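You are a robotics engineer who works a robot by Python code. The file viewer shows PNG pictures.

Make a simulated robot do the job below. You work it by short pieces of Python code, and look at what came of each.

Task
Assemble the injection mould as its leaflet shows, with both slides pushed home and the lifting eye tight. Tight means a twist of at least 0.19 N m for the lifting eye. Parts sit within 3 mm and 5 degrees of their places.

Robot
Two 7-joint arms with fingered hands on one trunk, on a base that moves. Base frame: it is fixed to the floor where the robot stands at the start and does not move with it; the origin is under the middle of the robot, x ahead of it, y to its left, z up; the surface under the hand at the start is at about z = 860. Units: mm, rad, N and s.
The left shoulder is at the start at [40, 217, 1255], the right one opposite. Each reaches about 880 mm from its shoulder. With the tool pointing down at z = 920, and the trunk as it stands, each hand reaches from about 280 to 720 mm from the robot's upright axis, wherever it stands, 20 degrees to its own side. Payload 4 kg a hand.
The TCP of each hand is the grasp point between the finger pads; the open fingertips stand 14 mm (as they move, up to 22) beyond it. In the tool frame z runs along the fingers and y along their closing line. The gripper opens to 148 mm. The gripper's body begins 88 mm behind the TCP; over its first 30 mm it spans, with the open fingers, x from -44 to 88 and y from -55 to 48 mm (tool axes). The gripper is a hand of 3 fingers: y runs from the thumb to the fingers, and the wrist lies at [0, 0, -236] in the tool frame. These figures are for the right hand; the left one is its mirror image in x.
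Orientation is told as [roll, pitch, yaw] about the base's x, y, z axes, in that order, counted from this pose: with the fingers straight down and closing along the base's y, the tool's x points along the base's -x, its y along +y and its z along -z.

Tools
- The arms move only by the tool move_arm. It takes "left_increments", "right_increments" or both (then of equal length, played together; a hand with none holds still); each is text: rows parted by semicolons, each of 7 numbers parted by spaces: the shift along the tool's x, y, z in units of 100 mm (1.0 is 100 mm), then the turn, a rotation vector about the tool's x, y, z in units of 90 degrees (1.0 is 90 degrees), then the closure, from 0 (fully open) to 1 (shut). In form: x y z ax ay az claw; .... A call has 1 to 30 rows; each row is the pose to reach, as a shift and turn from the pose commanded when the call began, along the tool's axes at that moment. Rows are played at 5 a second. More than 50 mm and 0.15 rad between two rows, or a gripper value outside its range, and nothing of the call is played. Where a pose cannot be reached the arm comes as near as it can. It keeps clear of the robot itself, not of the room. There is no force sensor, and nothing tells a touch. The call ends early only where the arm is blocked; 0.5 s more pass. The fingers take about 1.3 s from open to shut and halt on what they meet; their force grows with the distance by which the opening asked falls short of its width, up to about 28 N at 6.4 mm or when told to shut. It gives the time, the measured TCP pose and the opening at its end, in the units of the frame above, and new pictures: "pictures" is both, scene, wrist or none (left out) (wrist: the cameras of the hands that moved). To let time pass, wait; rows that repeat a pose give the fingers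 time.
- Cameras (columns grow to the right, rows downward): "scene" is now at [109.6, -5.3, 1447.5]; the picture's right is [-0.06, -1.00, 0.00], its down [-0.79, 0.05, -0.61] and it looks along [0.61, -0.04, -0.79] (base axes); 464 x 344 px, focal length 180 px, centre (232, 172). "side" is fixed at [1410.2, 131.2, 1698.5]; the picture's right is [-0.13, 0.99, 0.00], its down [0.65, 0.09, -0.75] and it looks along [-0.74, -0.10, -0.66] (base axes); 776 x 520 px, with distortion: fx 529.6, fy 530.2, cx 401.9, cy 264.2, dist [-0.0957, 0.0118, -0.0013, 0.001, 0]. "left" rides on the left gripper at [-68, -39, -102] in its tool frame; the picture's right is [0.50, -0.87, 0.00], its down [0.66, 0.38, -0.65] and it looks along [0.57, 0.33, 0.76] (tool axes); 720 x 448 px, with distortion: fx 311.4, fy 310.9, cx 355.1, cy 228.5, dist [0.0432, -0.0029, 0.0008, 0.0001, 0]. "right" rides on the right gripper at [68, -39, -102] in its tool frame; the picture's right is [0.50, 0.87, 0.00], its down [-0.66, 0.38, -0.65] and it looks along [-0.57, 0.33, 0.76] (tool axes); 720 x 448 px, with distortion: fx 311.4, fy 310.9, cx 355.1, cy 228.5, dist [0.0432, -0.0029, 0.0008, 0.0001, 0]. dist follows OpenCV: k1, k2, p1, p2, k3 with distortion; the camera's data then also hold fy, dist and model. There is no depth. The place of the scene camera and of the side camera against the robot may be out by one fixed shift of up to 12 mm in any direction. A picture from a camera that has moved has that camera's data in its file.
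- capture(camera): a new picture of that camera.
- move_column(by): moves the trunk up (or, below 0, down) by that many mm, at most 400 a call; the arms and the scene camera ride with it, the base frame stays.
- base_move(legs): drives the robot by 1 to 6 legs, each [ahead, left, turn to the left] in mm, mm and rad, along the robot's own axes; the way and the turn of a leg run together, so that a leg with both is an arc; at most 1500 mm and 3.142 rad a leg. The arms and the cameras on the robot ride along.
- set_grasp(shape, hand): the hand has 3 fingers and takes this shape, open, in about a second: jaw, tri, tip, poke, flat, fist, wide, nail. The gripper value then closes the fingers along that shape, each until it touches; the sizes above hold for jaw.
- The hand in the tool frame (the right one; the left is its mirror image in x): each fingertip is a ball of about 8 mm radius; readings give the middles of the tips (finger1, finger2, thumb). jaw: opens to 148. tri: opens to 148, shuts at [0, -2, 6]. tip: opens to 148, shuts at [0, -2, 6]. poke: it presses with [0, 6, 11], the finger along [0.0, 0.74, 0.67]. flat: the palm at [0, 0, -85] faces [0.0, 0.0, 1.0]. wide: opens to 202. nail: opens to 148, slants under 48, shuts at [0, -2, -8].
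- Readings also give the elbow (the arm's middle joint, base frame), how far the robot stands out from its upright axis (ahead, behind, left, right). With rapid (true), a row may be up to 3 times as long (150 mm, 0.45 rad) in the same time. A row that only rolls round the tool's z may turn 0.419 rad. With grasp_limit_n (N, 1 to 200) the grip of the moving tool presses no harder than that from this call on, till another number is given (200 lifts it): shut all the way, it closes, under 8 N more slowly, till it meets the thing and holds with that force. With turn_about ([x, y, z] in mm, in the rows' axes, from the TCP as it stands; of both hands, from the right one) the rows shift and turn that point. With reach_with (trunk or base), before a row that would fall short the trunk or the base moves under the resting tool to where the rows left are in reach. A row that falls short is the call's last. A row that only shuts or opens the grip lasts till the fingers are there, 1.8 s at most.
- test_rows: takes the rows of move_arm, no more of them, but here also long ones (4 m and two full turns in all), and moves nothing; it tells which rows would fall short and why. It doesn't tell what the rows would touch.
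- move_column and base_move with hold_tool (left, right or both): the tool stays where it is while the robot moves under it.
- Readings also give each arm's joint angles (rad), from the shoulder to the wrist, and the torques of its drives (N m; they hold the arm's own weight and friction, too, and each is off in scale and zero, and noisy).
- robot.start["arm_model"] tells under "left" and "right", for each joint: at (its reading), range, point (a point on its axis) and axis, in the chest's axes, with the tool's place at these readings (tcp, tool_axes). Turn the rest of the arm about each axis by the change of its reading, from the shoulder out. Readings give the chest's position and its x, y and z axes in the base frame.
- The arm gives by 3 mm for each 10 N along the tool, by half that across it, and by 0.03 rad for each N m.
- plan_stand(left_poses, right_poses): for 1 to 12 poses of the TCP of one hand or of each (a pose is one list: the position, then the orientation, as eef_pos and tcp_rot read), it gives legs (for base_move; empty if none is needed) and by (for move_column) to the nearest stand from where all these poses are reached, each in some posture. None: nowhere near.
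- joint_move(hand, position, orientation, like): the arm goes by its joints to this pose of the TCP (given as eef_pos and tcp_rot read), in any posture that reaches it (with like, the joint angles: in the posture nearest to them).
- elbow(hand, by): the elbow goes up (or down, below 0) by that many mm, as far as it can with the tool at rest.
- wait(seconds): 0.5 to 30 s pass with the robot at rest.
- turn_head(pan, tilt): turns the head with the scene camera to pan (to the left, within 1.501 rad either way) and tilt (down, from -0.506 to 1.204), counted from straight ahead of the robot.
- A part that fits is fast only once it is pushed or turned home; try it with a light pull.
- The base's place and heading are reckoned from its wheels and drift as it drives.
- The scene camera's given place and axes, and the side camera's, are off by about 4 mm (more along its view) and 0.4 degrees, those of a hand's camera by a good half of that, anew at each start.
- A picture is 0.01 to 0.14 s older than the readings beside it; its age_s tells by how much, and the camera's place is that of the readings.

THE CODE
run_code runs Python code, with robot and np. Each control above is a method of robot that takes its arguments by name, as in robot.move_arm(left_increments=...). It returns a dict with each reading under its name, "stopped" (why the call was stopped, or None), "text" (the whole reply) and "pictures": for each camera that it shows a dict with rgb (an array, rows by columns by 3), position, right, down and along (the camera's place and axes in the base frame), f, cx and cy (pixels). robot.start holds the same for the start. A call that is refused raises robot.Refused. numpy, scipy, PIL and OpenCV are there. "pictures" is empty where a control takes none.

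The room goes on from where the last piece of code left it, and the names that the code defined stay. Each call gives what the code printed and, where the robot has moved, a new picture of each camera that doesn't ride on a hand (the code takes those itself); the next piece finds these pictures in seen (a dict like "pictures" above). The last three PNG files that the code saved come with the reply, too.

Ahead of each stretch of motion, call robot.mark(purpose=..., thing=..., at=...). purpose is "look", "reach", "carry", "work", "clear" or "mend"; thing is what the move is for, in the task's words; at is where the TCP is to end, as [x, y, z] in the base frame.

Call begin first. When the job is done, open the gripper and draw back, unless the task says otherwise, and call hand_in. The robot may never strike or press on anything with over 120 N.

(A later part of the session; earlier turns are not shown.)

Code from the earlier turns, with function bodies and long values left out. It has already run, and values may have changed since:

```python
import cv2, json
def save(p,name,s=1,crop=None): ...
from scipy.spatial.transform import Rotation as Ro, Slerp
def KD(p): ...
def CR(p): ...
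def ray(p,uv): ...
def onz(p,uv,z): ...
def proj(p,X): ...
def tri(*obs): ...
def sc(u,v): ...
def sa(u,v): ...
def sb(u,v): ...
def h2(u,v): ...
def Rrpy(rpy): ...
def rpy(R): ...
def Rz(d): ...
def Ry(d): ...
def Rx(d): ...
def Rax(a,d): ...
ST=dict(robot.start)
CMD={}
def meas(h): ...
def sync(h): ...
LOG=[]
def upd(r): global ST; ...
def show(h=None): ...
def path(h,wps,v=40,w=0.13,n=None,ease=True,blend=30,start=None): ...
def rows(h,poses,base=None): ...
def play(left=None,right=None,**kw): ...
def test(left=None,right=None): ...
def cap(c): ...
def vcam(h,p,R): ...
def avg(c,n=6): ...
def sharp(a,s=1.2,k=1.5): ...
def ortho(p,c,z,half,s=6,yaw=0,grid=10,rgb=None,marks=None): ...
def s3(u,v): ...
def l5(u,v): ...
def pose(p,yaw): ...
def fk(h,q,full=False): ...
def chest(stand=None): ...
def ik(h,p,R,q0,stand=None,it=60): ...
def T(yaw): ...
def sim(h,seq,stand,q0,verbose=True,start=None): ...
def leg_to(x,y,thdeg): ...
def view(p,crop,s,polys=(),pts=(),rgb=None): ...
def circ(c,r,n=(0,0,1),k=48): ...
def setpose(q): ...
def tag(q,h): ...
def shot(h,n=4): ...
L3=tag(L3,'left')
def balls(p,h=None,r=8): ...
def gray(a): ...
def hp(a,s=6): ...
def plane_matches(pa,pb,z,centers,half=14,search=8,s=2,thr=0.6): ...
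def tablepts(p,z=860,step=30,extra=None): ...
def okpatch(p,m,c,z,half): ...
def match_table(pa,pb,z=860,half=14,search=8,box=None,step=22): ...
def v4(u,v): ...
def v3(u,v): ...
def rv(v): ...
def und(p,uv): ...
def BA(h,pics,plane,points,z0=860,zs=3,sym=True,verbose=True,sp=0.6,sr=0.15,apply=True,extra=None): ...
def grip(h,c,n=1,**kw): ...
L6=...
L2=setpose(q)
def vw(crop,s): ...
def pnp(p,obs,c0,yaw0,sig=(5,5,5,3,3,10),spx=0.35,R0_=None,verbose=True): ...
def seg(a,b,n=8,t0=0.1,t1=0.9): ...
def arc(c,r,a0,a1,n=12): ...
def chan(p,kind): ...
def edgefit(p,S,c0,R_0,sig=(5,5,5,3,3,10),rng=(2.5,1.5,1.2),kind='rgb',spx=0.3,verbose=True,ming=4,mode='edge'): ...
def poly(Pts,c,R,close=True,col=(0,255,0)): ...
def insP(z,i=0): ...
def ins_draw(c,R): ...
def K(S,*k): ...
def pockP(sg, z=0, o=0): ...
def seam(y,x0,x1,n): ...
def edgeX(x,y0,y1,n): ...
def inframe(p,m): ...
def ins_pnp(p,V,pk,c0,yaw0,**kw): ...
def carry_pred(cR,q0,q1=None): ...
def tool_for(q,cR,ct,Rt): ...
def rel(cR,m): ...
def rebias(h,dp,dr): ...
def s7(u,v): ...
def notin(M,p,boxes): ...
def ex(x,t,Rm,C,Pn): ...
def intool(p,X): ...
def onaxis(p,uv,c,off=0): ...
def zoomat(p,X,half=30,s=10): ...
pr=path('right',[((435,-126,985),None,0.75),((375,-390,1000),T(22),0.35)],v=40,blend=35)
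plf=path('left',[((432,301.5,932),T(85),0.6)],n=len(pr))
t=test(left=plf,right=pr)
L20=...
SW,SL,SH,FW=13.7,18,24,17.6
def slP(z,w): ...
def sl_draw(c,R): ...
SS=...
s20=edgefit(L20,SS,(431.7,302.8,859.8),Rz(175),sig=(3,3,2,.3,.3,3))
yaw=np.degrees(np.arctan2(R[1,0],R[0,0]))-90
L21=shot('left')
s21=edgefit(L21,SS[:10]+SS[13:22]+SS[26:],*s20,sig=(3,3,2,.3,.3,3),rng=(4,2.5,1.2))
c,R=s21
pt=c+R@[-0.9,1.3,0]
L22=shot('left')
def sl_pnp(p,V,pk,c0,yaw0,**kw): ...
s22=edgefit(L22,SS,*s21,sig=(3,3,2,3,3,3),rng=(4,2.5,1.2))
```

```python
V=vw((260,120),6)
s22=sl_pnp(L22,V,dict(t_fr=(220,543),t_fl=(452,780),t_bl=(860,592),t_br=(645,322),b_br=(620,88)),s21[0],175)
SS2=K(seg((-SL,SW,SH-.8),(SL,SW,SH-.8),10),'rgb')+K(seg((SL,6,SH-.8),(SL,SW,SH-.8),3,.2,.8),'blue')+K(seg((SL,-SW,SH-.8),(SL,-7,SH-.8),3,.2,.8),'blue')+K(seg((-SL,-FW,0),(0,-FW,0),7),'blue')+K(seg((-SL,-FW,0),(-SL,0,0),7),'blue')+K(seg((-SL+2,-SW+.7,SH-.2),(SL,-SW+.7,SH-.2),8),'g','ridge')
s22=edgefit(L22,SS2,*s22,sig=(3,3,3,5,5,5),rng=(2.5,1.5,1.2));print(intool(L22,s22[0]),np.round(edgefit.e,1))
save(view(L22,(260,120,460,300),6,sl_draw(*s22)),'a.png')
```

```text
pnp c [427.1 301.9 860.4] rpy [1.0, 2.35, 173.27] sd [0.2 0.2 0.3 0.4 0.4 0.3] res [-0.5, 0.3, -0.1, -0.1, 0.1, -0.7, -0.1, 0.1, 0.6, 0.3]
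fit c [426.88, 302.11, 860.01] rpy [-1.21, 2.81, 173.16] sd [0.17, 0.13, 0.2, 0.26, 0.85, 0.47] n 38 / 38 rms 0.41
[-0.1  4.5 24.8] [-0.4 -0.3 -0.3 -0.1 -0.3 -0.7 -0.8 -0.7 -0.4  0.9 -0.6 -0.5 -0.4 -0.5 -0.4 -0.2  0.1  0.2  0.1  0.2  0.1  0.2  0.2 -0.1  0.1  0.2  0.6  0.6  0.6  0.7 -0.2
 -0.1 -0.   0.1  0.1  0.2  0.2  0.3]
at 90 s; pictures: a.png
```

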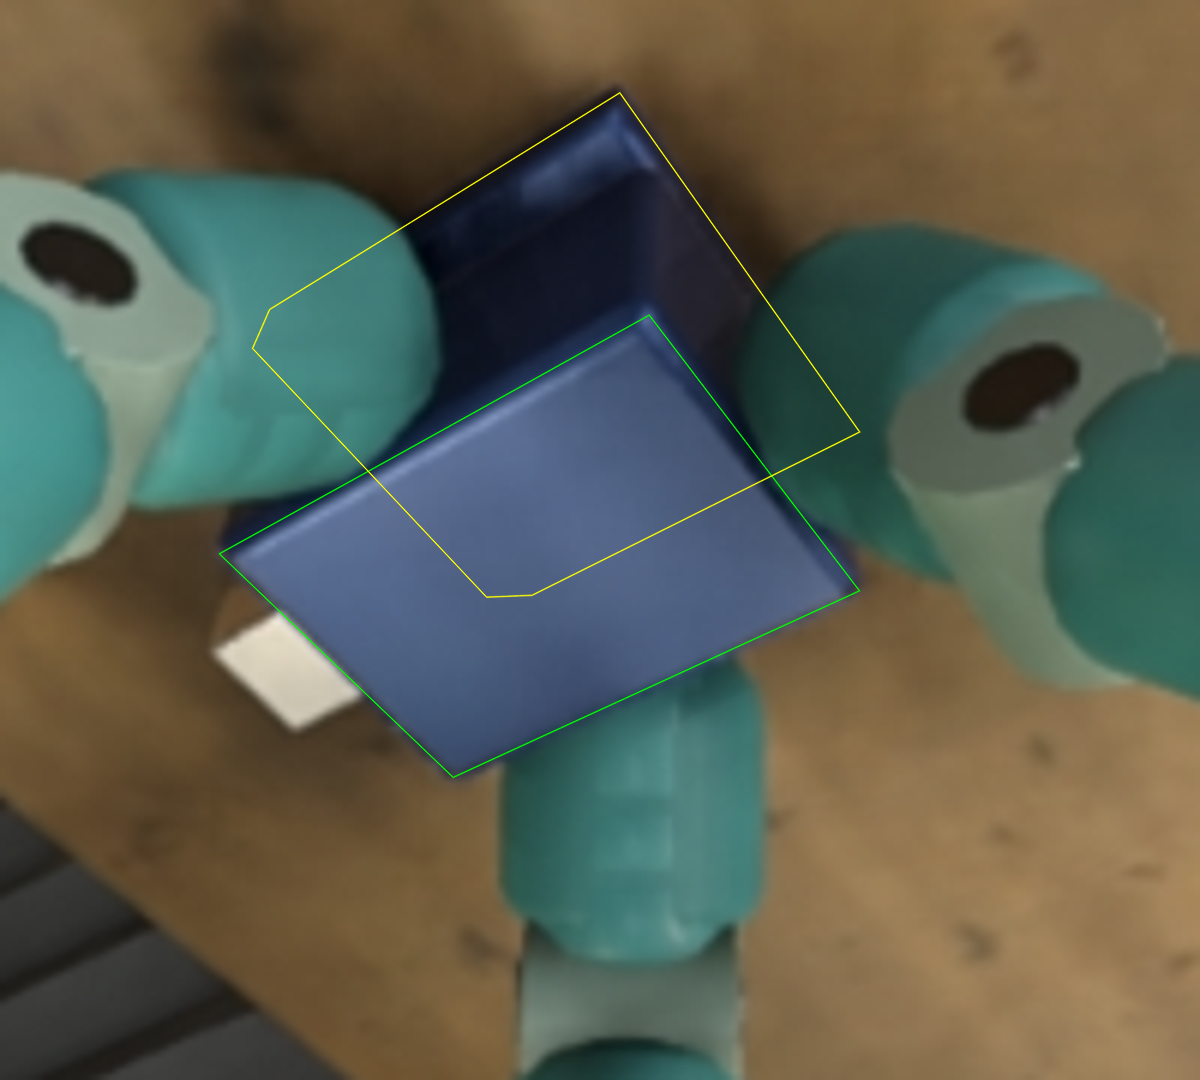

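```python
def finger_pt(p,uv,e,w=8.5):
    o,d=ray(p,uv);pc,R=p['cmd'];o=R.T@(o-pc);d=R.T@d
    e=np.array([*e,0.]);n=np.array([-e[1],e[0],0]);n*=np.sign(n@o)
    X=o+d*(w-o@n)/(d@n);return round(X@e,1),round(X[2],1)
for nm,p,a in [('L6 r23',L6,[(535,326),(381,409),(876,357),(1083,402)]),('L3 r45',L3,[(418,284),(258,394),(989,313),(1227,386)]),('L0 r82',setpose(dict(L2)),[(247,224),(202,392),(1205,217),(1252,387)])]:
    print(nm,'finger distal,middle',[finger_pt(p,h2(*u),(-.866,.5)) for u in a[:2]],'thumb',[finger_pt(p,h2(*u),(0,-1)) for u in a[2:]])
print(finger_pt(L22,V(79,264),(-.866,.5)),finger_pt(L22,V(1021,387),(0,-1)))
save(L22,'a.png',2)
```

```text
L6 r23 finger distal,middle [(np.float64(40.6), np.float64(-10.7)), (np.float64(52.6), np.float64(-42.1))] thumb [(np.float64(33.8), np.float64(-14.5)), (np.float64(54.0), np.float64(-41.2))]
L3 r45 finger distal,middle [(np.float64(58.9), np.float64(-9.9)), (np.float64(64.4), np.float64(-43.5))] thumb [(np.float64(52.6), np.float64(-13.9)), (np.float64(67.2), np.float64(-44.6))]
L0 r82 finger distal,middle [(np.float64(78.8), np.float64(-17.1)), (np.float64(67.4), np.float64(-48.2))] thumb [(np.float64(78.8), np.float64(-16.2)), (np.float64(66.9), np.float64(-47.4))]
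(np.float64(39.1), np.float64(-8.8)) (np.float64(30.7), np.float64(-15.1))
at 90 s; pictures: a.png
```

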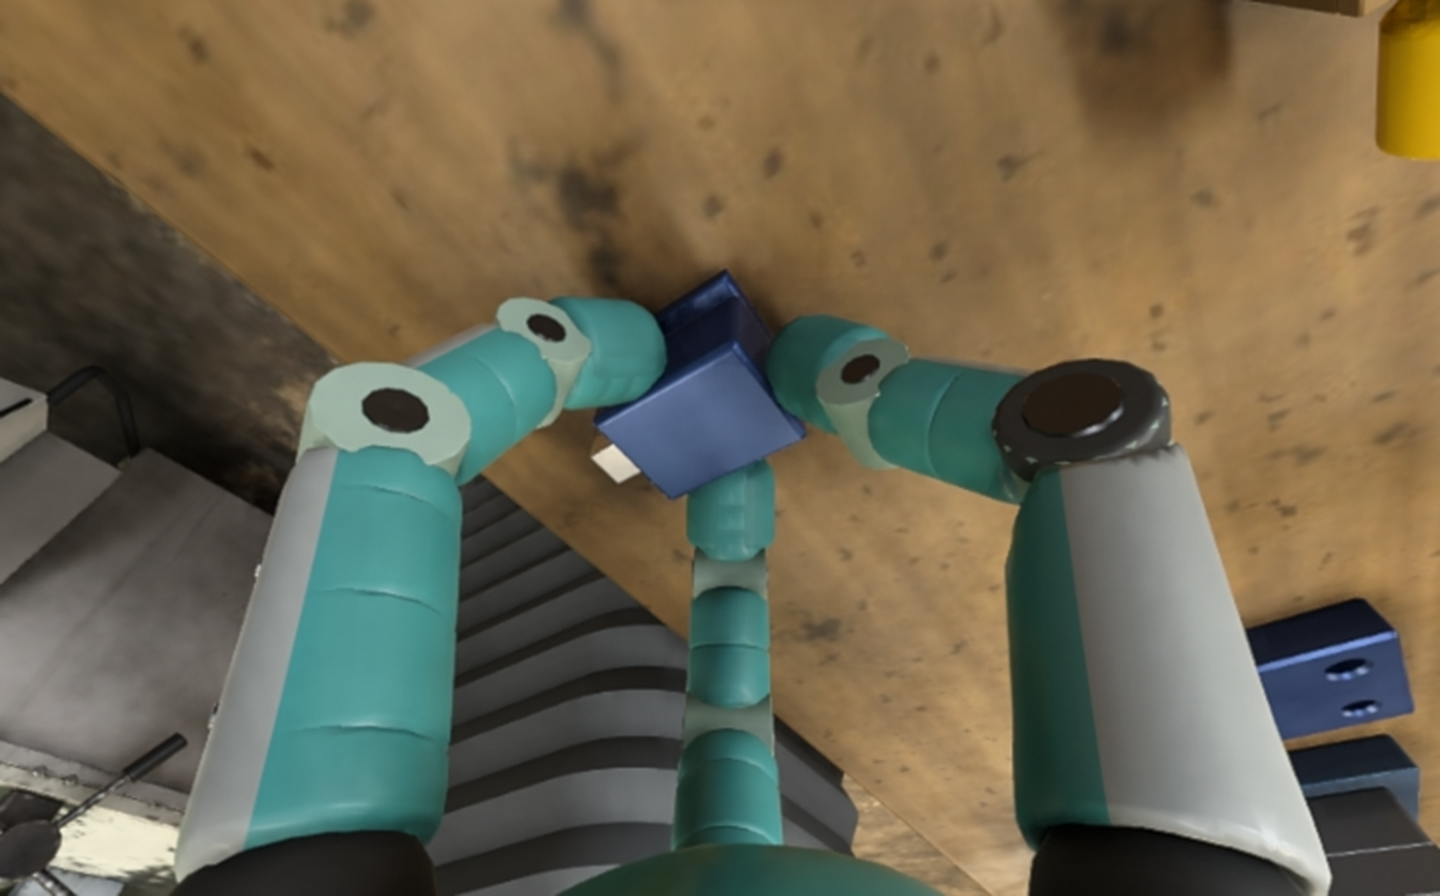

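```python
L23=shot('left');s23=edgefit(L23,SS2,*s22,sig=(3,3,3,5,5,5),rng=(3,1.5,1.2));print(intool(L23,s23[0]))
MC=np.array([440.0,-109.5,907.5]);MR=Rz(-7.6)
pt,Rt=tool_for(L23,s23,MC+MR@np.array([0,85.5,45]),MR@Rz(-90));print(pt,np.degrees(rpy(Rt)))
pp=path('left',[(CMD['left'][0]+[0,0,50],),((445,150,990),T(125)),(pt,Rt)],v=40,blend=50)
t=test(left=pp);print(len(pp))
q=np.array(ST['left_joint angles'])
for p,R,c in pp: q,e,ea,el=ik('left',p,R,q)
print(np.round(q,2).tolist(),e,ea)
```

```text
shot left cmd [431.3 301.2 884.8] meas-cmd [ 1.4 -2.4 -0.3] pic-cmd [ 2.1 -1.3 -1.1] rot [0.17, 0.26, -0.32] [0.05, 0.13, -0.28] w 30.5
fit c [426.88, 302.15, 860.03] rpy [-1.26, 2.75, 173.07] sd [0.17, 0.13, 0.19, 0.26, 0.84, 0.44] n 38 / 38 rms 0.40
[-0.1  4.5 24.8]
[452.  -19.1 977. ] [  2.7   1.4 168.4]
every row is in reach
left fingertips at the last pose, as now bent (base frame): [[431.0, -28.0, 970.0], [469.0, -32.0, 973.0], [456.0, -3.0, 971.0]]
16
[1.29, 0.39, -1.36, 1.97, -2.52, 2.12, 2.31] 0.00019027216879249123 2.4119616377595185e-05
at 90 s; pictures: scene, side
```

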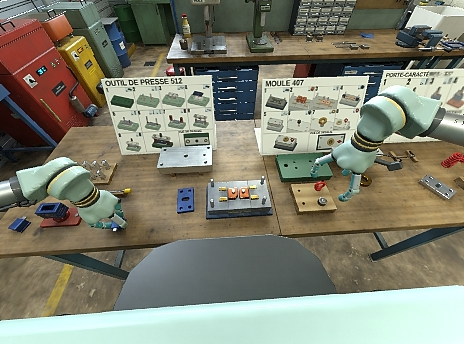

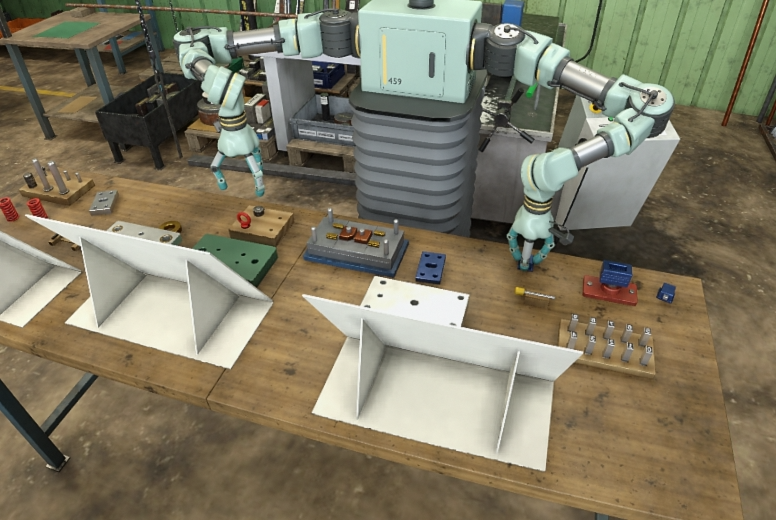

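```python
pt,Rt=tool_for(L23,s23,MC+MR@np.array([0,85.5,26]),MR@Rz(-90))
pp=path('left',[(CMD['left'][0]+[0,0,50],),((447,110,985),T(135)),(pt+[0,5,18],Rt),(pt,Rt)],v=40,blend=50)
robot.mark(purpose='carry',thing='the first slide',at=[452,-19,933])
play(left=pp);L24=shot('left');print(ST['left_fingertips']);show('left')
s24=carry_pred(s23,L23,L24)
save(view(L24,(190,0,530,320),4.4,sl_draw(*s24)+[poly([(-55,-104,0),(55,-104,0),(55,104,0),(-55,104,0)],MC,MR)]),'a.png')
```

```text
shot left cmd [452.  -19.1 958. ] meas-cmd [ 1.4 -3.3 -0.7] pic-cmd [ 1.7 -3.  -0.7] rot [-0.07, 0.14, -0.33] [-0.05, 0.03, -0.38] w 28.3
[[-20.1, 10.7, 5.2], [17.9, 10.0, 5.3], [-0.3, -17.4, 4.1]]
left pos [453.4 -22.4 957.3] rpy [2.75, 1.32, 168.11] w 28.3 cmd-meas [-1.4  3.3  0.7] q [1.26, 0.39, -1.39, 1.97, -2.54, 2.07, 2.34] elb [446.3, 270.3, 1155.5]
t 94.4 stopped None base [29.2, -3.9, -0.138] chest [34.4, -6.5, 1257.3]
at 94 s; pictures: scene, side, a.png
```

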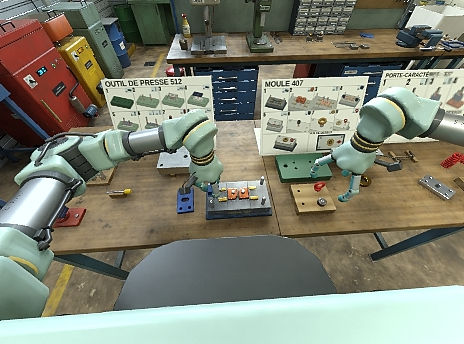

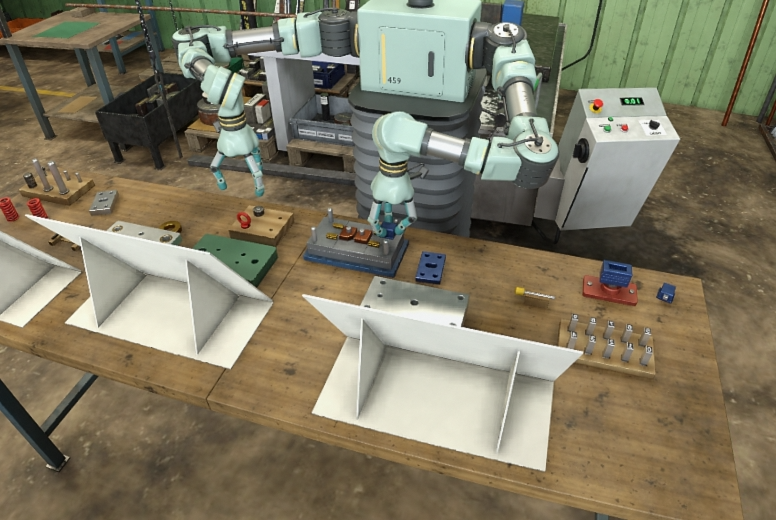

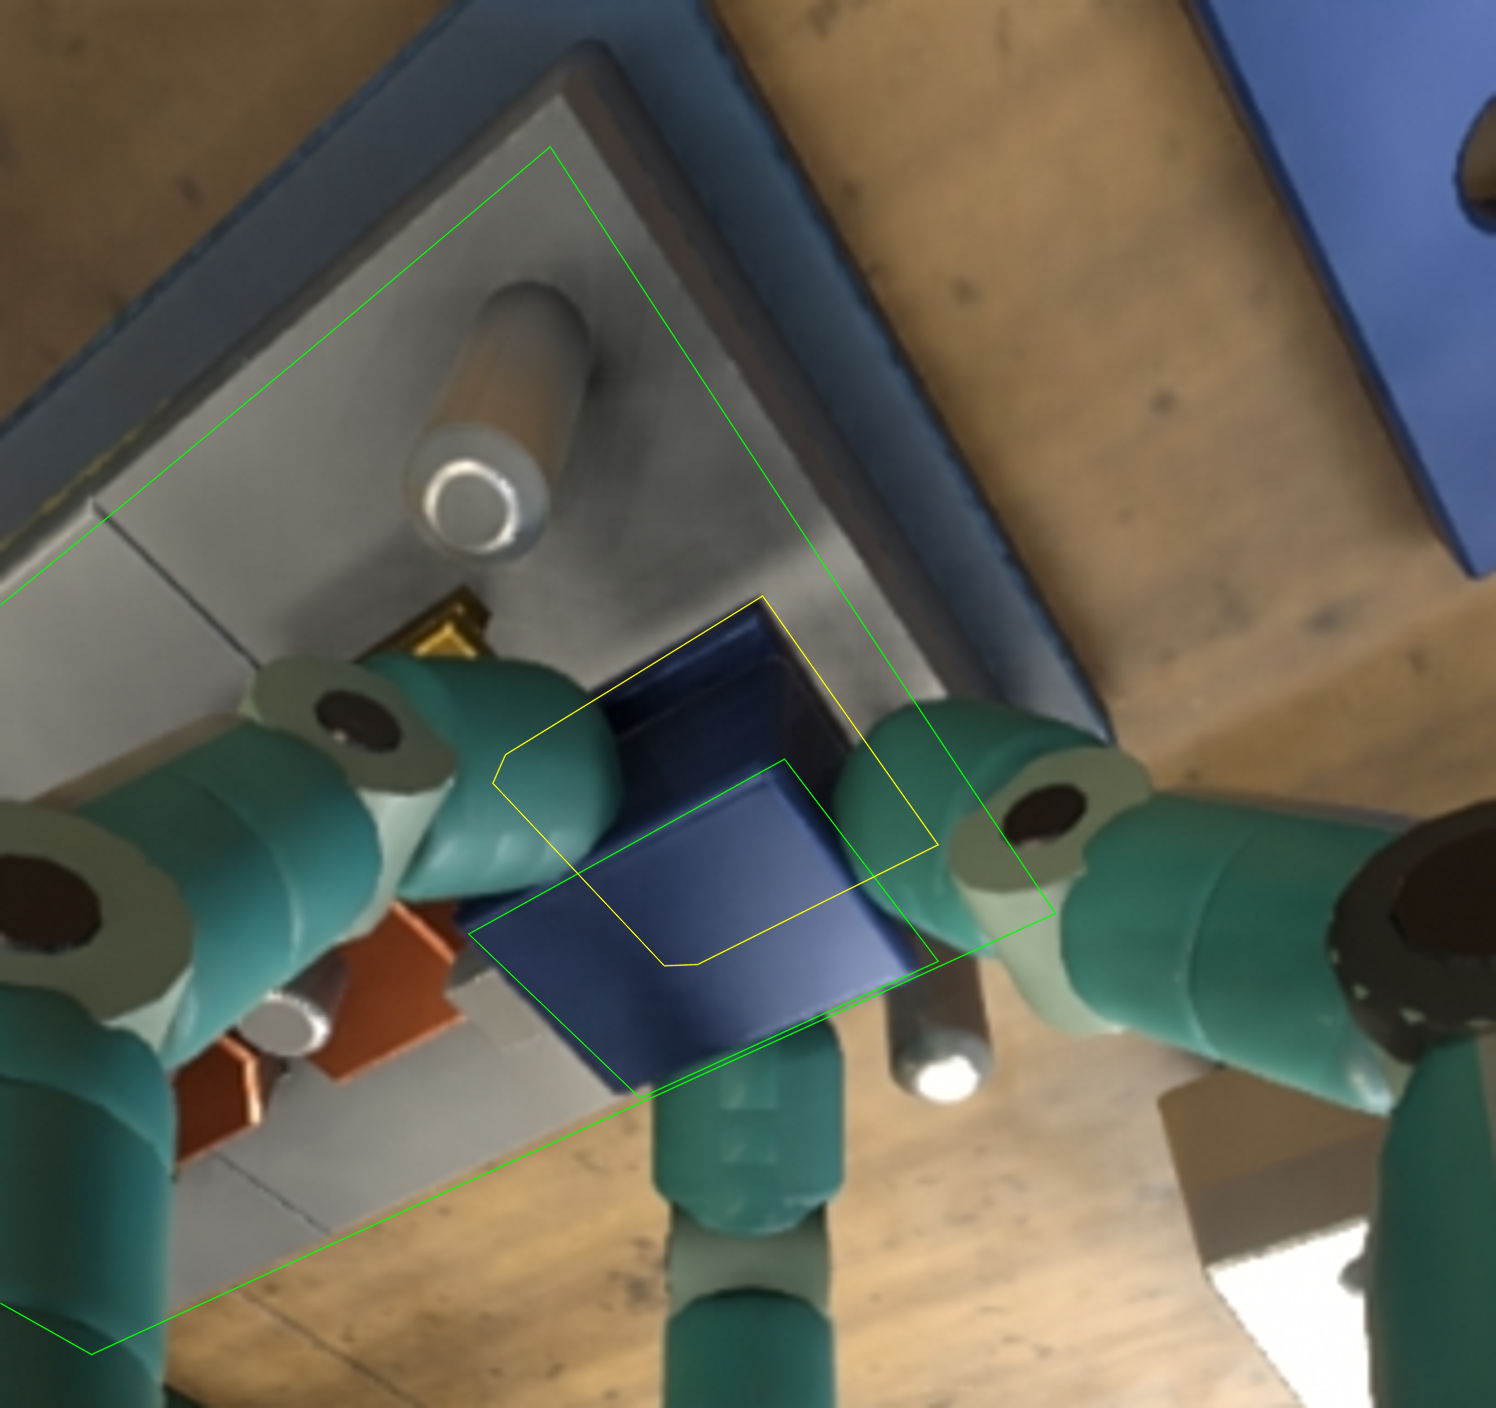

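```python
V=vw((190,0),4.4)
m24=pnp(L24,[((-54.3,103.4,0),V(559,97)),((-54.5,37.7,-.3),V(96,507)),((55,-37.7,-.7),V(331,1233)),((-40,88.5,38.3),V(470,507)),((40,88.5,38.3),V(947,1082))],MC,-7.6,sig=(8,8,3,.3,.3,3),spx=0.5)
SML=seam(37.7,-53,-30,8)+seam(-37.7,32,52,5)+K(seg((-54.4,15,-.2),(-54.4,100,-.2),12,0,1),'g')+K(seg((-52,103.5,-.2),(12,103.5,-.2),12,0,1),'g')+K(seg((55,-65,-.7),(55,20,-.7),10,0,1),'blue')
m24=edgefit(L24,SML,*m24,sig=(3,3,2,.3,.3,2),rng=(2.5,1.5,1.2));print(np.round(edgefit.e,1))
sp=sl_pnp(L24,V,dict(t_fr=(455,922),t_fl=(622,1097),t_bl=(928,968),t_br=(773,776),b_br=(760,600)),s24[0],0,R0_=s24[1])
s24=edgefit(L24,SS2[:2]+SS2[7:],*sp,sig=(2,2,2,2,2,2),rng=(2,1.5,1.2));print(intool(L24,s24[0]),np.round(edgefit.e,1))
rel(sp,m24);rel(s24,m24)
def mould_draw(m): 
    c,R=m;out=[poly([(-55,-104,0),(55,-104,0),(55,104,0),(-55,104,0)],c,R,col=(255,0,0))]
    for x,y in PIL: out+=[(circ((x,y,0),5.75)@R.T+c,(255,0,0)),(circ((x,y,38.3),3)@R.T+c,(255,0,0))]
    for sx in(1,-1):
        for sy in(1,-1): out.append(poly([(sx*14.3,sy*40,9.5),(sx*24.8,sy*40,9.5),(sx*24.8,sy*65.5,9.5),(sx*16.3,sy*65.5,9.5),(sx*14.3,sy*60.5,9.5)],c,R,col=(255,0,255)))
    return out
PIL=[(-40,88.5),(40,88.5),(40,-88.5),(-40,-79.5)]
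save(view(L24,(190,0,530,320),4.4,sl_draw(*s24)+mould_draw(m24)),'a.png')
```

```text
pnp c [ 437.8 -104.9  910.2] rpy [0.17, 0.07, -7.37] sd [0.2 0.2 0.3 0.1 0.2 0.1] res [-0.3, 1.1, -0.8, -1.9, 1.1, 0.7, 0.4, 0.1, -0.1, -0.0]
fit c [437.46, -104.13, 911.24] rpy [0.0, 1.07, -7.37] sd [0.07, 0.09, 0.13, 0.15, 0.12, 0.05] n 46 / 47 rms 0.26
[ 0.   0.1 -0.  -0.1 -0.2 -0.3 -0.3 -0.5  0.   0.  -0.   0.1 -0.2 -1.  -1.   nan  0.2 -0.1 -0.1  0.  -0.1 -0.   0.   0.1  0.1  0.2  0.3  0.1  0.  -0.   0.
  0.1 -0.2  0.1  0.  -0.   0.  -0.2 -0.2 -0.   0.2  0.2  0.2  0.2  0.2  0.2  0.2]
pnp c [451.  -25.4 933.6] rpy [1.48, 0.53, -99.15] sd [0.2 0.3 0.3 0.4 0.4 0.3] res [0.2, 0.6, 0.1, 0.0, -0.7, 0.1, 0.1, -0.3, 0.4, -0.4]
fit c [451.47, -26.25, 932.57] rpy [2.0, 2.16, -97.72] sd [0.12, 0.22, 0.21, 0.8, 0.3, 0.44] n 29 / 33 rms 0.33
[ 0.3  5.9 25.8] [ 0.9  0.5  0.1  0.3  0.1  0.1  0.1  0.1 -0.1  0.6  0.5  0.3  0.2 -0.1 -0.1 -0.2 -0.4 -0.5  0.1 -0.4 -0.4  0.  -0.6  nan  nan  0.2 -0.  -0.1 -0.2  nan  nan
 -0.1 -0. ]
in mould frame: top [2.92, 79.79, 22.45] rpy [2.55, 0.56, -91.77]
in mould frame: top [3.51, 79.04, 21.4] rpy [3.08, 2.16, -90.31]
at 94 s; pictures: a.png
```

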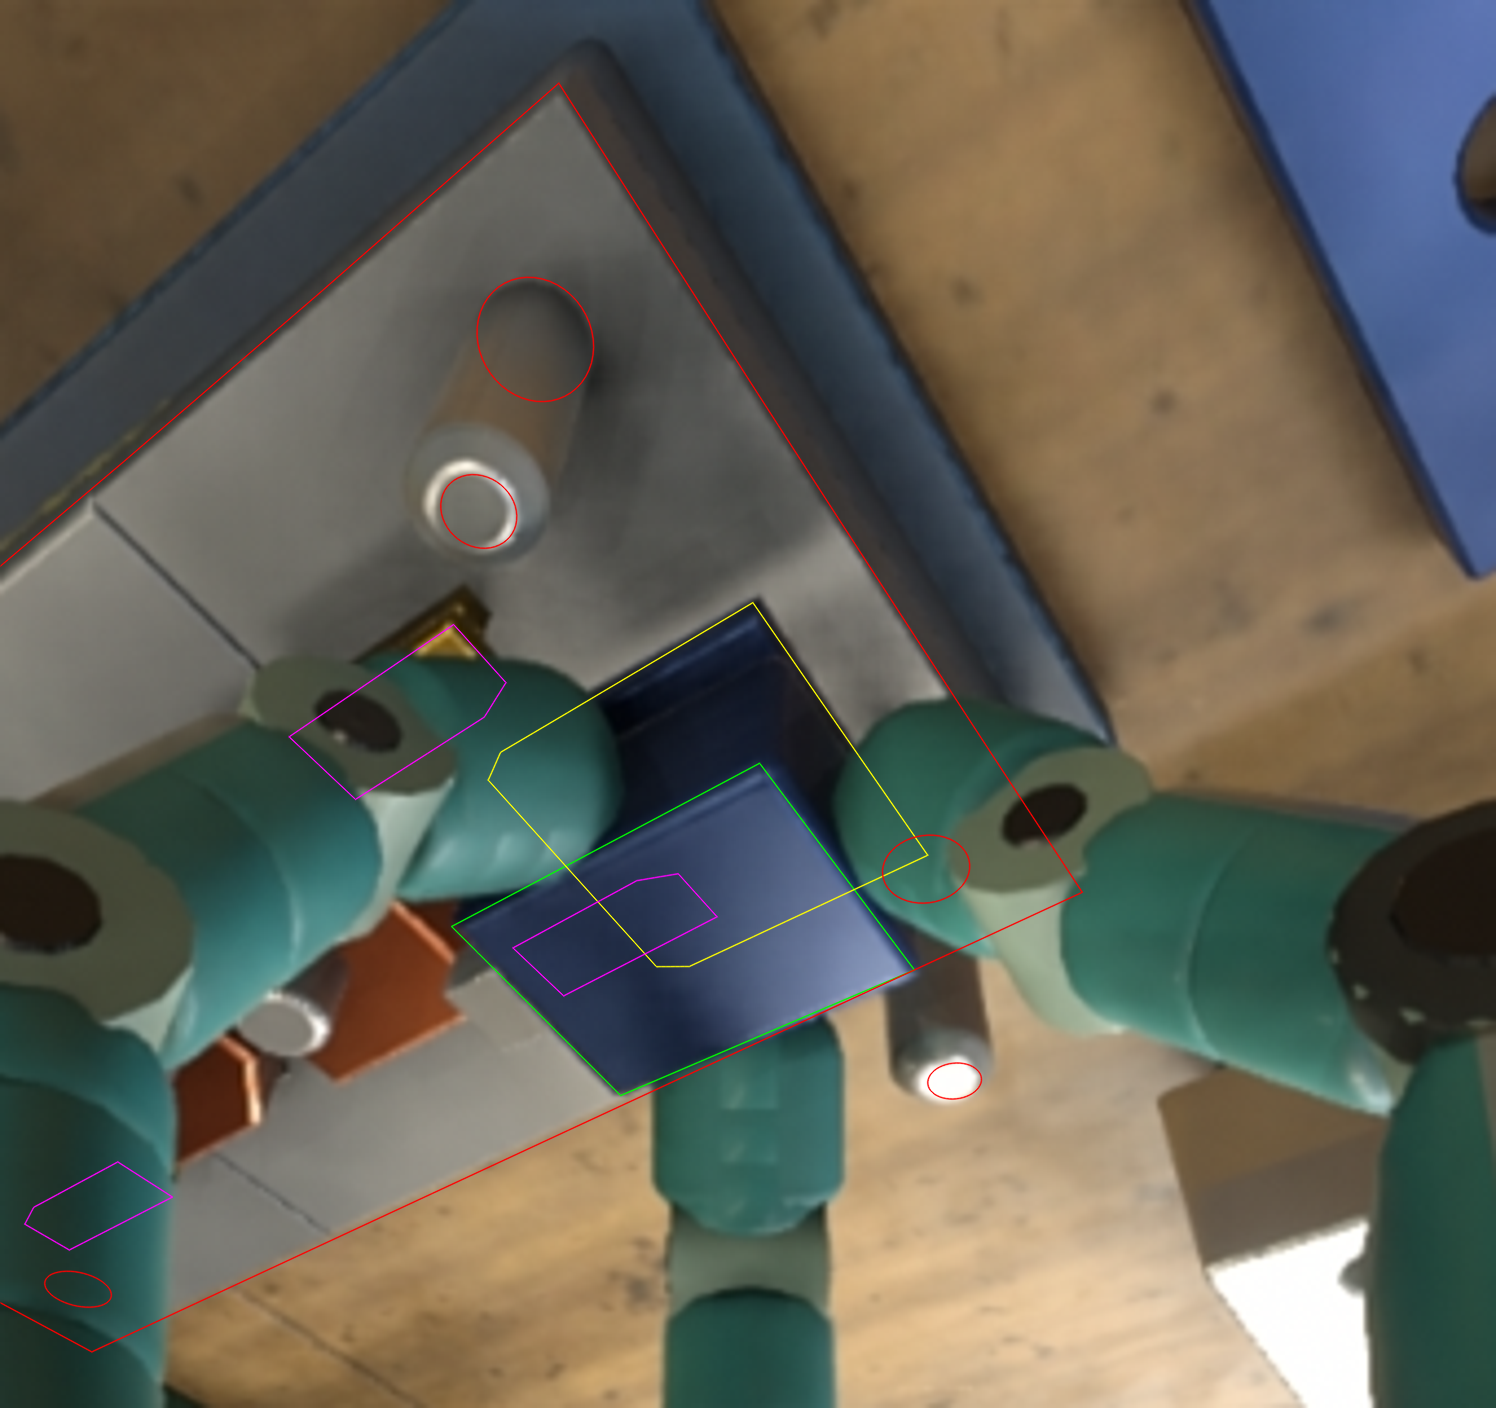

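```python
obs24=[((-54.2,103.3,0),V(559,97)),((-54.5,37.7,-.3),V(96,507)),((55,-37.7,-.7),V(331,1233)),((-40,88.5,38.3),V(470,507)),((40,88.5,38.3),V(947,1082)),((-24.8,65.5,0),V(466,586))]
m24=pnp(L24,obs24,(438,-105,909.6),-7.4,sig=(8,8,0.5,.1,.1,3),spx=0.8)
sA=((sp[0]+s24[0])/2,Ro.from_matrix([sp[1],s24[1]]).mean().as_matrix());rel(sA,m24)
pt,Rt=tool_for(L24,sA,m24[0]+m24[1]@np.array([0.3,84.8,3.5]),m24[1]@Rz(-89));print(pt,np.degrees(rpy(Rt)))
play(left=path('left',[(pt+[0,0,14],Rt),(pt,Rt)],n=5,blend=8));L25=shot('left');print(ST['left_fingertips'])
s25=carry_pred(sA,L24,L25)
save(view(L25,(190,0,530,320),4.4,sl_draw(*s25)+mould_draw(m24)),'a.png')
Rx_=shot('right',8);save(view(Rx_,(400,300,560,440),8,rgb=sharp(Rx_['rgb'])),'b.png')
```

```text
pnp c [ 437.9 -105.1  910. ] rpy [0.04, 0.01, -7.36] sd [0.3 0.2 0.4 0.1 0.1 0.2] res [-0.4, 1.7, -0.6, -1.8, 1.0, 0.9, 0.5, -0.2, -0.2, -0.4, 0.1, -0.6]
in mould frame: top [3.08, 80.31, 23.03] rpy [1.75, 1.31, -91.07]
[450.3 -13.8 938.3] [  4.1  -0.2 170.5]
shot left cmd [450.3 -13.8 938.3] meas-cmd [-0.  -2.2 -1. ] pic-cmd [ 1.7 -1.7 -0.6] rot [0.07, 0.16, -0.43] [0.03, 0.0, -0.41] w 28.7
[[-20.1, 10.7, 5.2], [17.9, 10.0, 5.3], [-0.3, -17.4, 4.1]]
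shot right cmd [ 375. -390. 1000.] meas-cmd [-0.1 -4.  -1. ] pic-cmd [-0.5 -5.5 -1.7] rot [0.39, 0.1, -0.11] [0.32, 0.18, 0.01] w 95.9
at 96 s; pictures: scene, side, a.png, b.png
```

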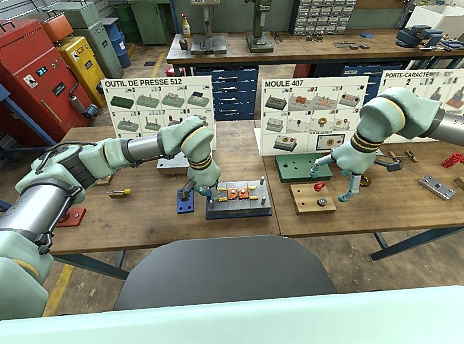

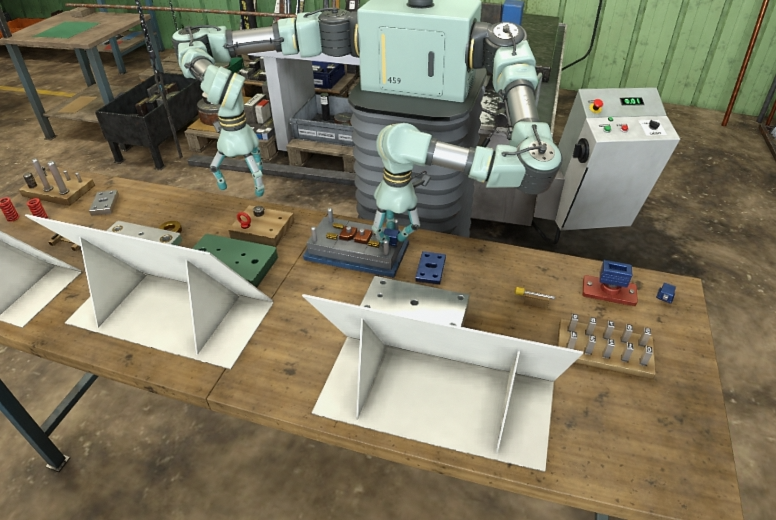

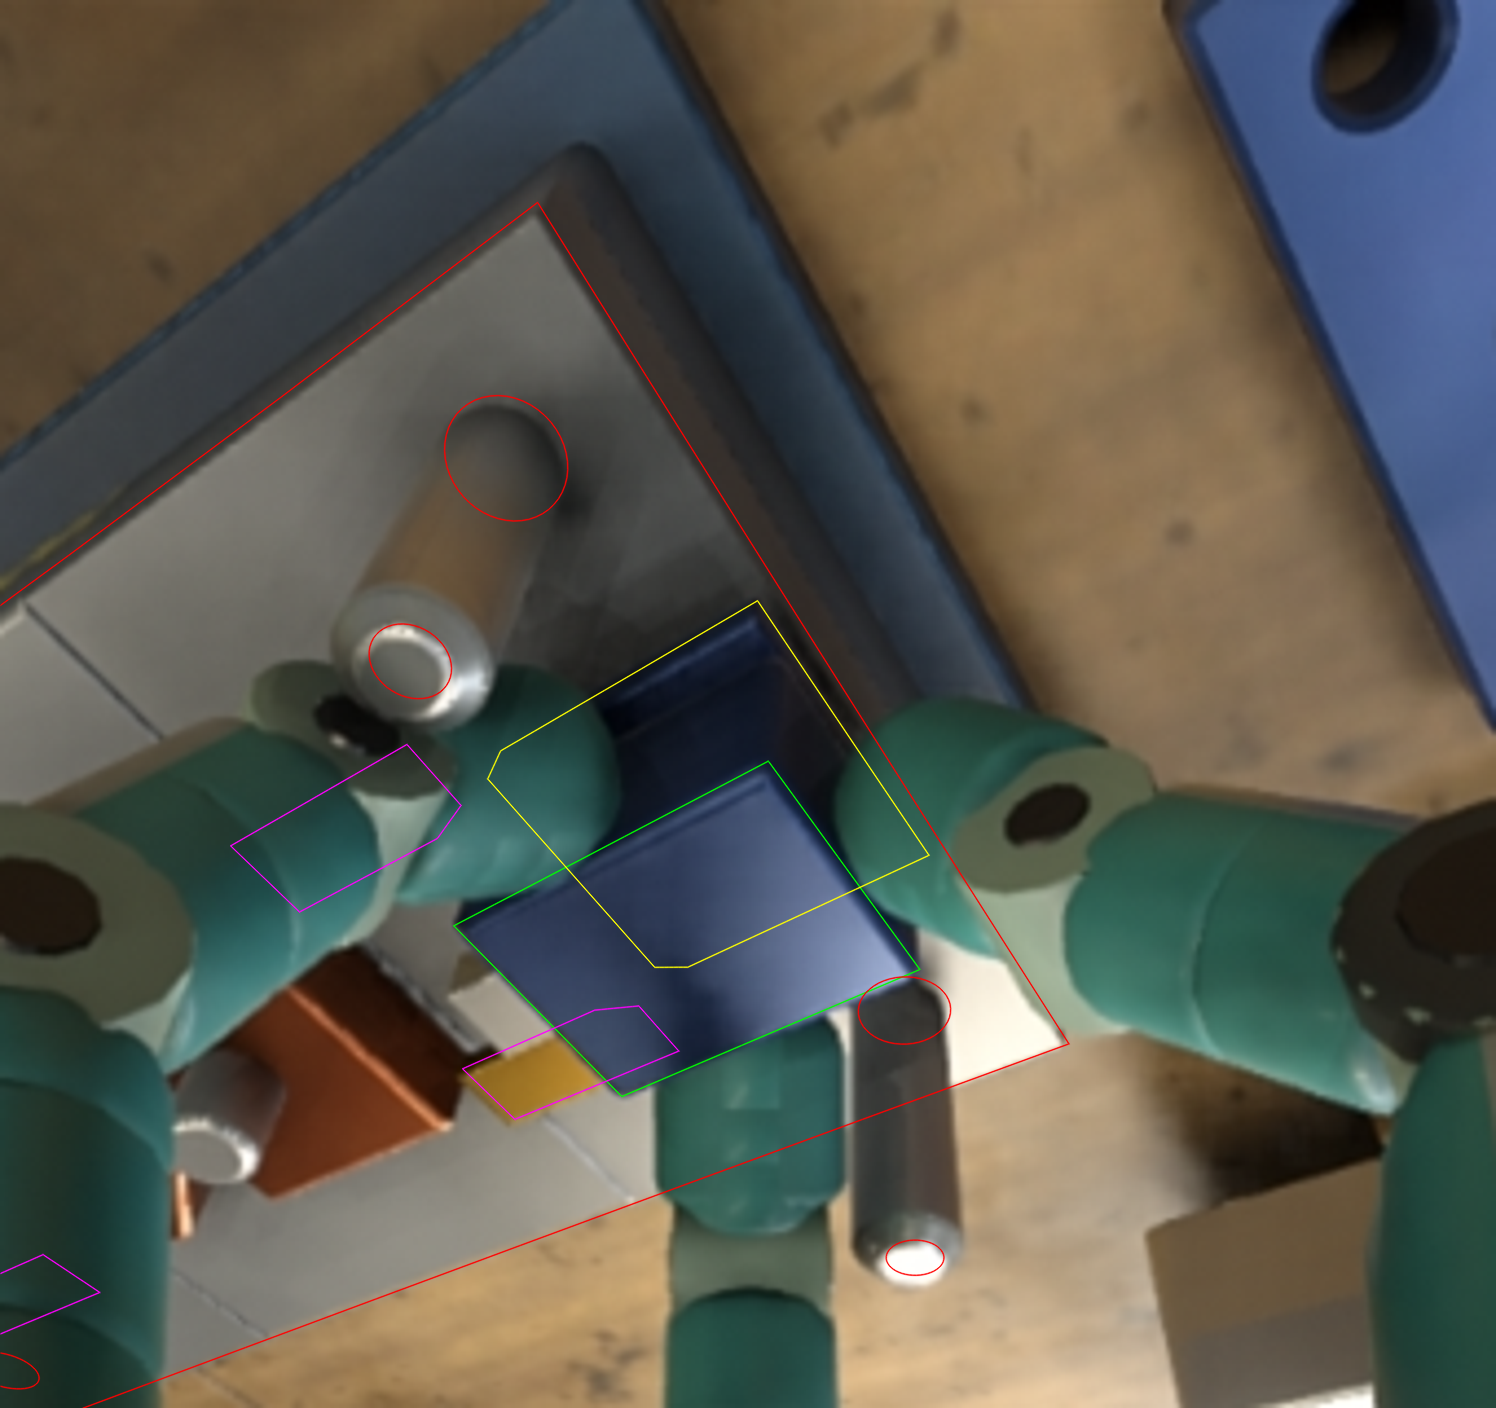

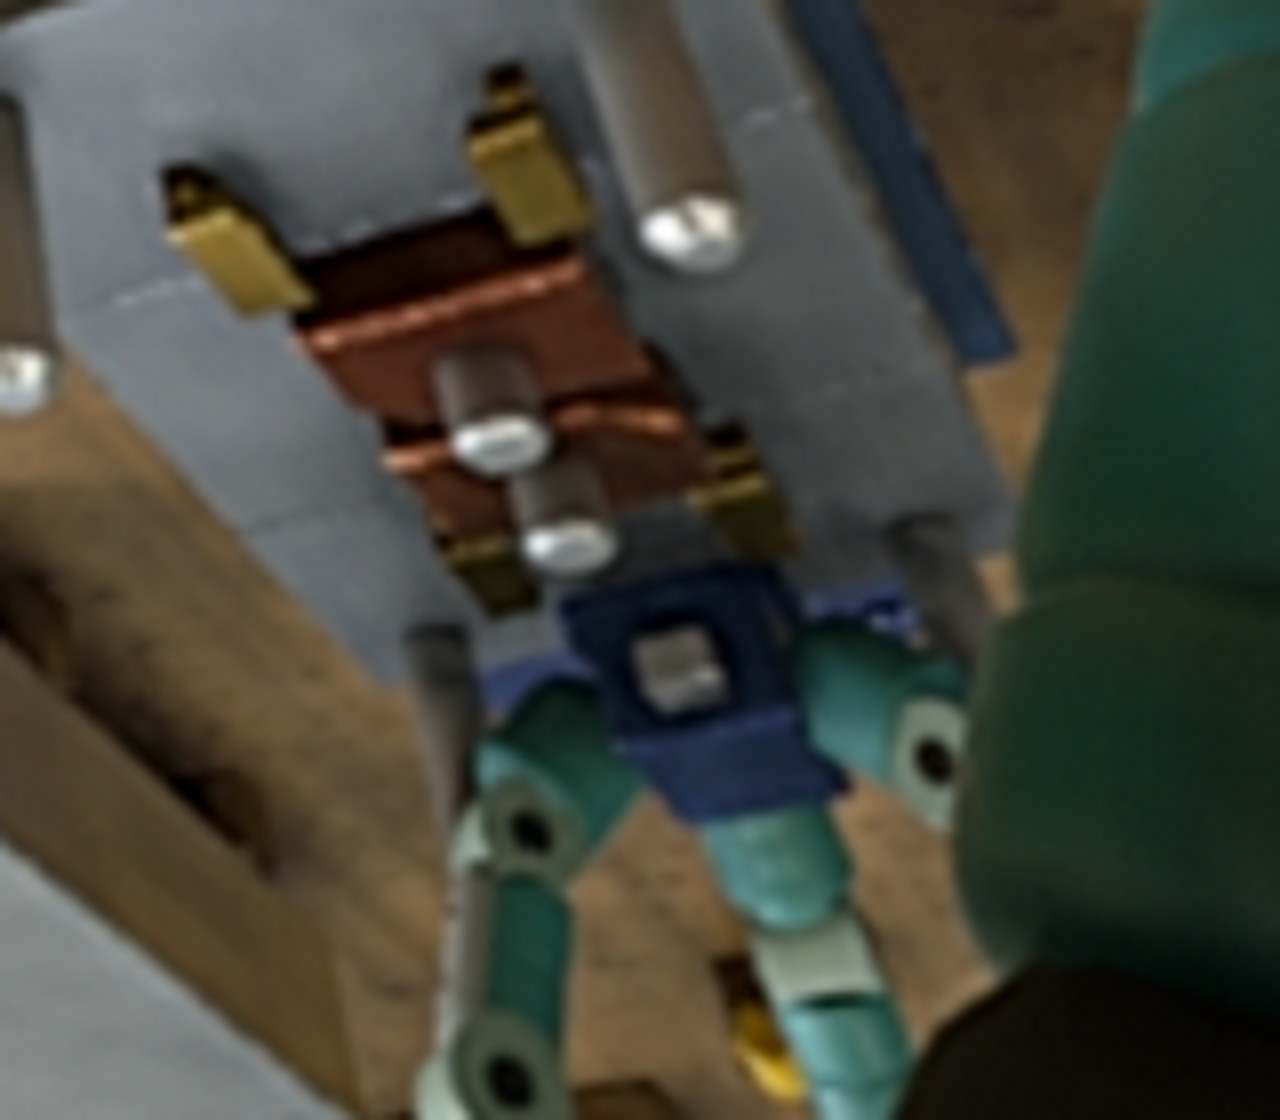

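```python
Vr=vw((400,300),8)
obsR=[((-40,-79.5,38.3),Vr(692,238)),((40,-88.5,38.3),Vr(13,388)),((-0.6,-16.6,23),Vr(503,447)),((0,17.2,23),Vr(572,548)),((-24.8,-65.5,0),Vr(521,66)),((24.8,-65.5,0),Vr(163,173)),((-55,104,-.7),Vr(1018,550)),((55,104,-.7),Vr(378,686)),((-24.8,40,0),Vr(738,420))]
mR=pnp(Rx_,obsR,(438.5,-105,910),-7.5,sig=(8,8,3,.3,.3,2),spx=0.6)
obs25=[((-54.2,103.3,0),V(533,219)),((-54.5,37.7,-.3),V(25,604)),((55,37.7,-.7),V(634,1200)),((-40,88.5,38.3),V(406,664)),((40,88.5,38.3),V(916,1263)),((55,104,-.7),V(1063,1046))]
m25=pnp(L25,obs25,m24[0],-7.4,sig=(8,8,0.7,.1,.1,3),spx=0.8)
c,R=rel(s25,m25)
sw=(mR[0]+mR[1]@c,mR[1]@R)
save(view(Rx_,(430,330,530,420),12,sl_draw(*sw)+mould_draw(mR),rgb=sharp(Rx_['rgb'])),'a.png')
```

```text
pnp c [ 443.1 -101.6  906.9] rpy [0.17, -0.18, -8.03] sd [0.6 1.7 0.9 0.2 0.2 0.2] res [0.7, 1.2, 0.8, -0.2, -0.5, -0.5, -0.2, -0.2, -0.9, -0.2, -0.4, -0.4, 1.3, -0.1, -0.3, 0.1, -0.6, 0.3]
pnp c [ 438.  -105.5  910.6] rpy [-0.04, -0.02, -7.35] sd [0.3 0.2 0.3 0.1 0.1 0.2] res [-0.2, 0.7, -0.0, -1.9, 1.4, 0.1, -0.1, 0.9, -0.9, -0.1, 0.6, -0.5]
in mould frame: top [0.2, 85.22, 3.04] rpy [-0.03, 0.08, -89.01]
at 96 s; pictures: a.png
```

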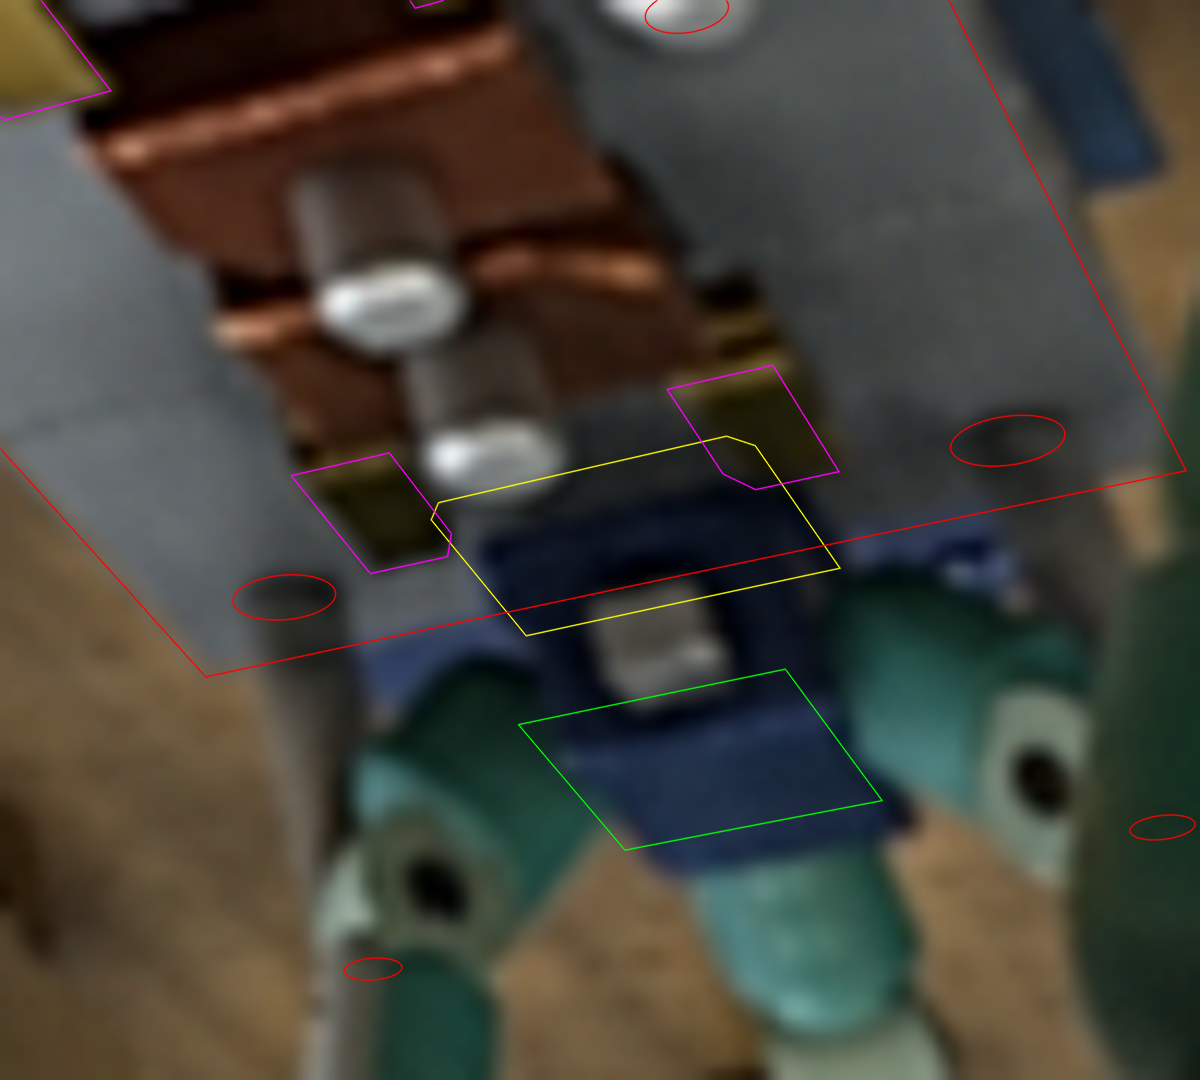

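```python
p,R=CMD['left'];MRl=m25[1]
pt=p+MRl@np.array([2.5,-1.3,-6.3]);Rt=Rz(-0.7)@R
play(left=[(p+MRl@np.array([2,-0.8,-2]),Rz(-0.4)@R,1.0),(pt,Rt,1.0)]);L26=shot('left');print(ST['left_fingertips'],ST['left_joint torques'],LOG[-2]['left_joint torques'])
Ry_=shot('right',8)
def shift_pic(pa,pb,box):
    a=gray(pa['rgb'])[box[1]:box[3],box[0]:box[2]];b=gray(pb['rgb'])[box[1]:box[3],box[0]:box[2]]
    W=np.eye(2,3,dtype=np.float32);cc,W=cv2.findTransformECC(a,b,W,cv2.MOTION_TRANSLATION,(3,100,1e-6),None,1);return W[:,2],cc
d,cc=shift_pic(Rx_,Ry_,(400,290,500,370));print(d,cc)
mR2=pnp(Ry_,[(X,np.array(u)+d) for X,u in obsR],mR[0],-8,sig=(8,8,3,.3,.3,2),spx=0.6,verbose=False)
sw=(mR2[0]+mR2[1]@np.array([0,85,0]),mR2[1]@Rz(-90))
save(view(Ry_,(430,330,530,420),12,sl_draw(*sw)+mould_draw(mR2),rgb=sharp(Ry_['rgb'])),'a.png')
save(view(L26,(190,0,530,320),4.4,sl_draw(*carry_pred(sA,L24,L26))+mould_draw(m25)),'b.png')
```

```text
shot left cmd [452.7 -15.4 932. ] meas-cmd [-0.3 -2.6 -0.9] pic-cmd [ 0.8 -1.4 -1.6] rot [0.22, 0.31, -0.13] [0.18, 0.23, -0.06] w 28.6
[[-20.1, 10.7, 5.2], [17.9, 10.0, 5.3], [-0.3, -17.4, 4.1]] [16.83, 0.33, 6.85, 2.81, 0.03, -0.09, -0.05] [16.75, 1.25, 6.68, 2.61, 0.05, -0.05, -0.03]
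shot right cmd [ 375. -390. 1000.] meas-cmd [ 0. -4. -1.] pic-cmd [-0.5 -5.5 -1.6] rot [0.39, 0.1, -0.11] [0.32, 0.18, 0.02] w 95.9
[-0.1 -0. ] 0.9974430110350022
at 97 s; pictures: scene, side, a.png, b.png
```

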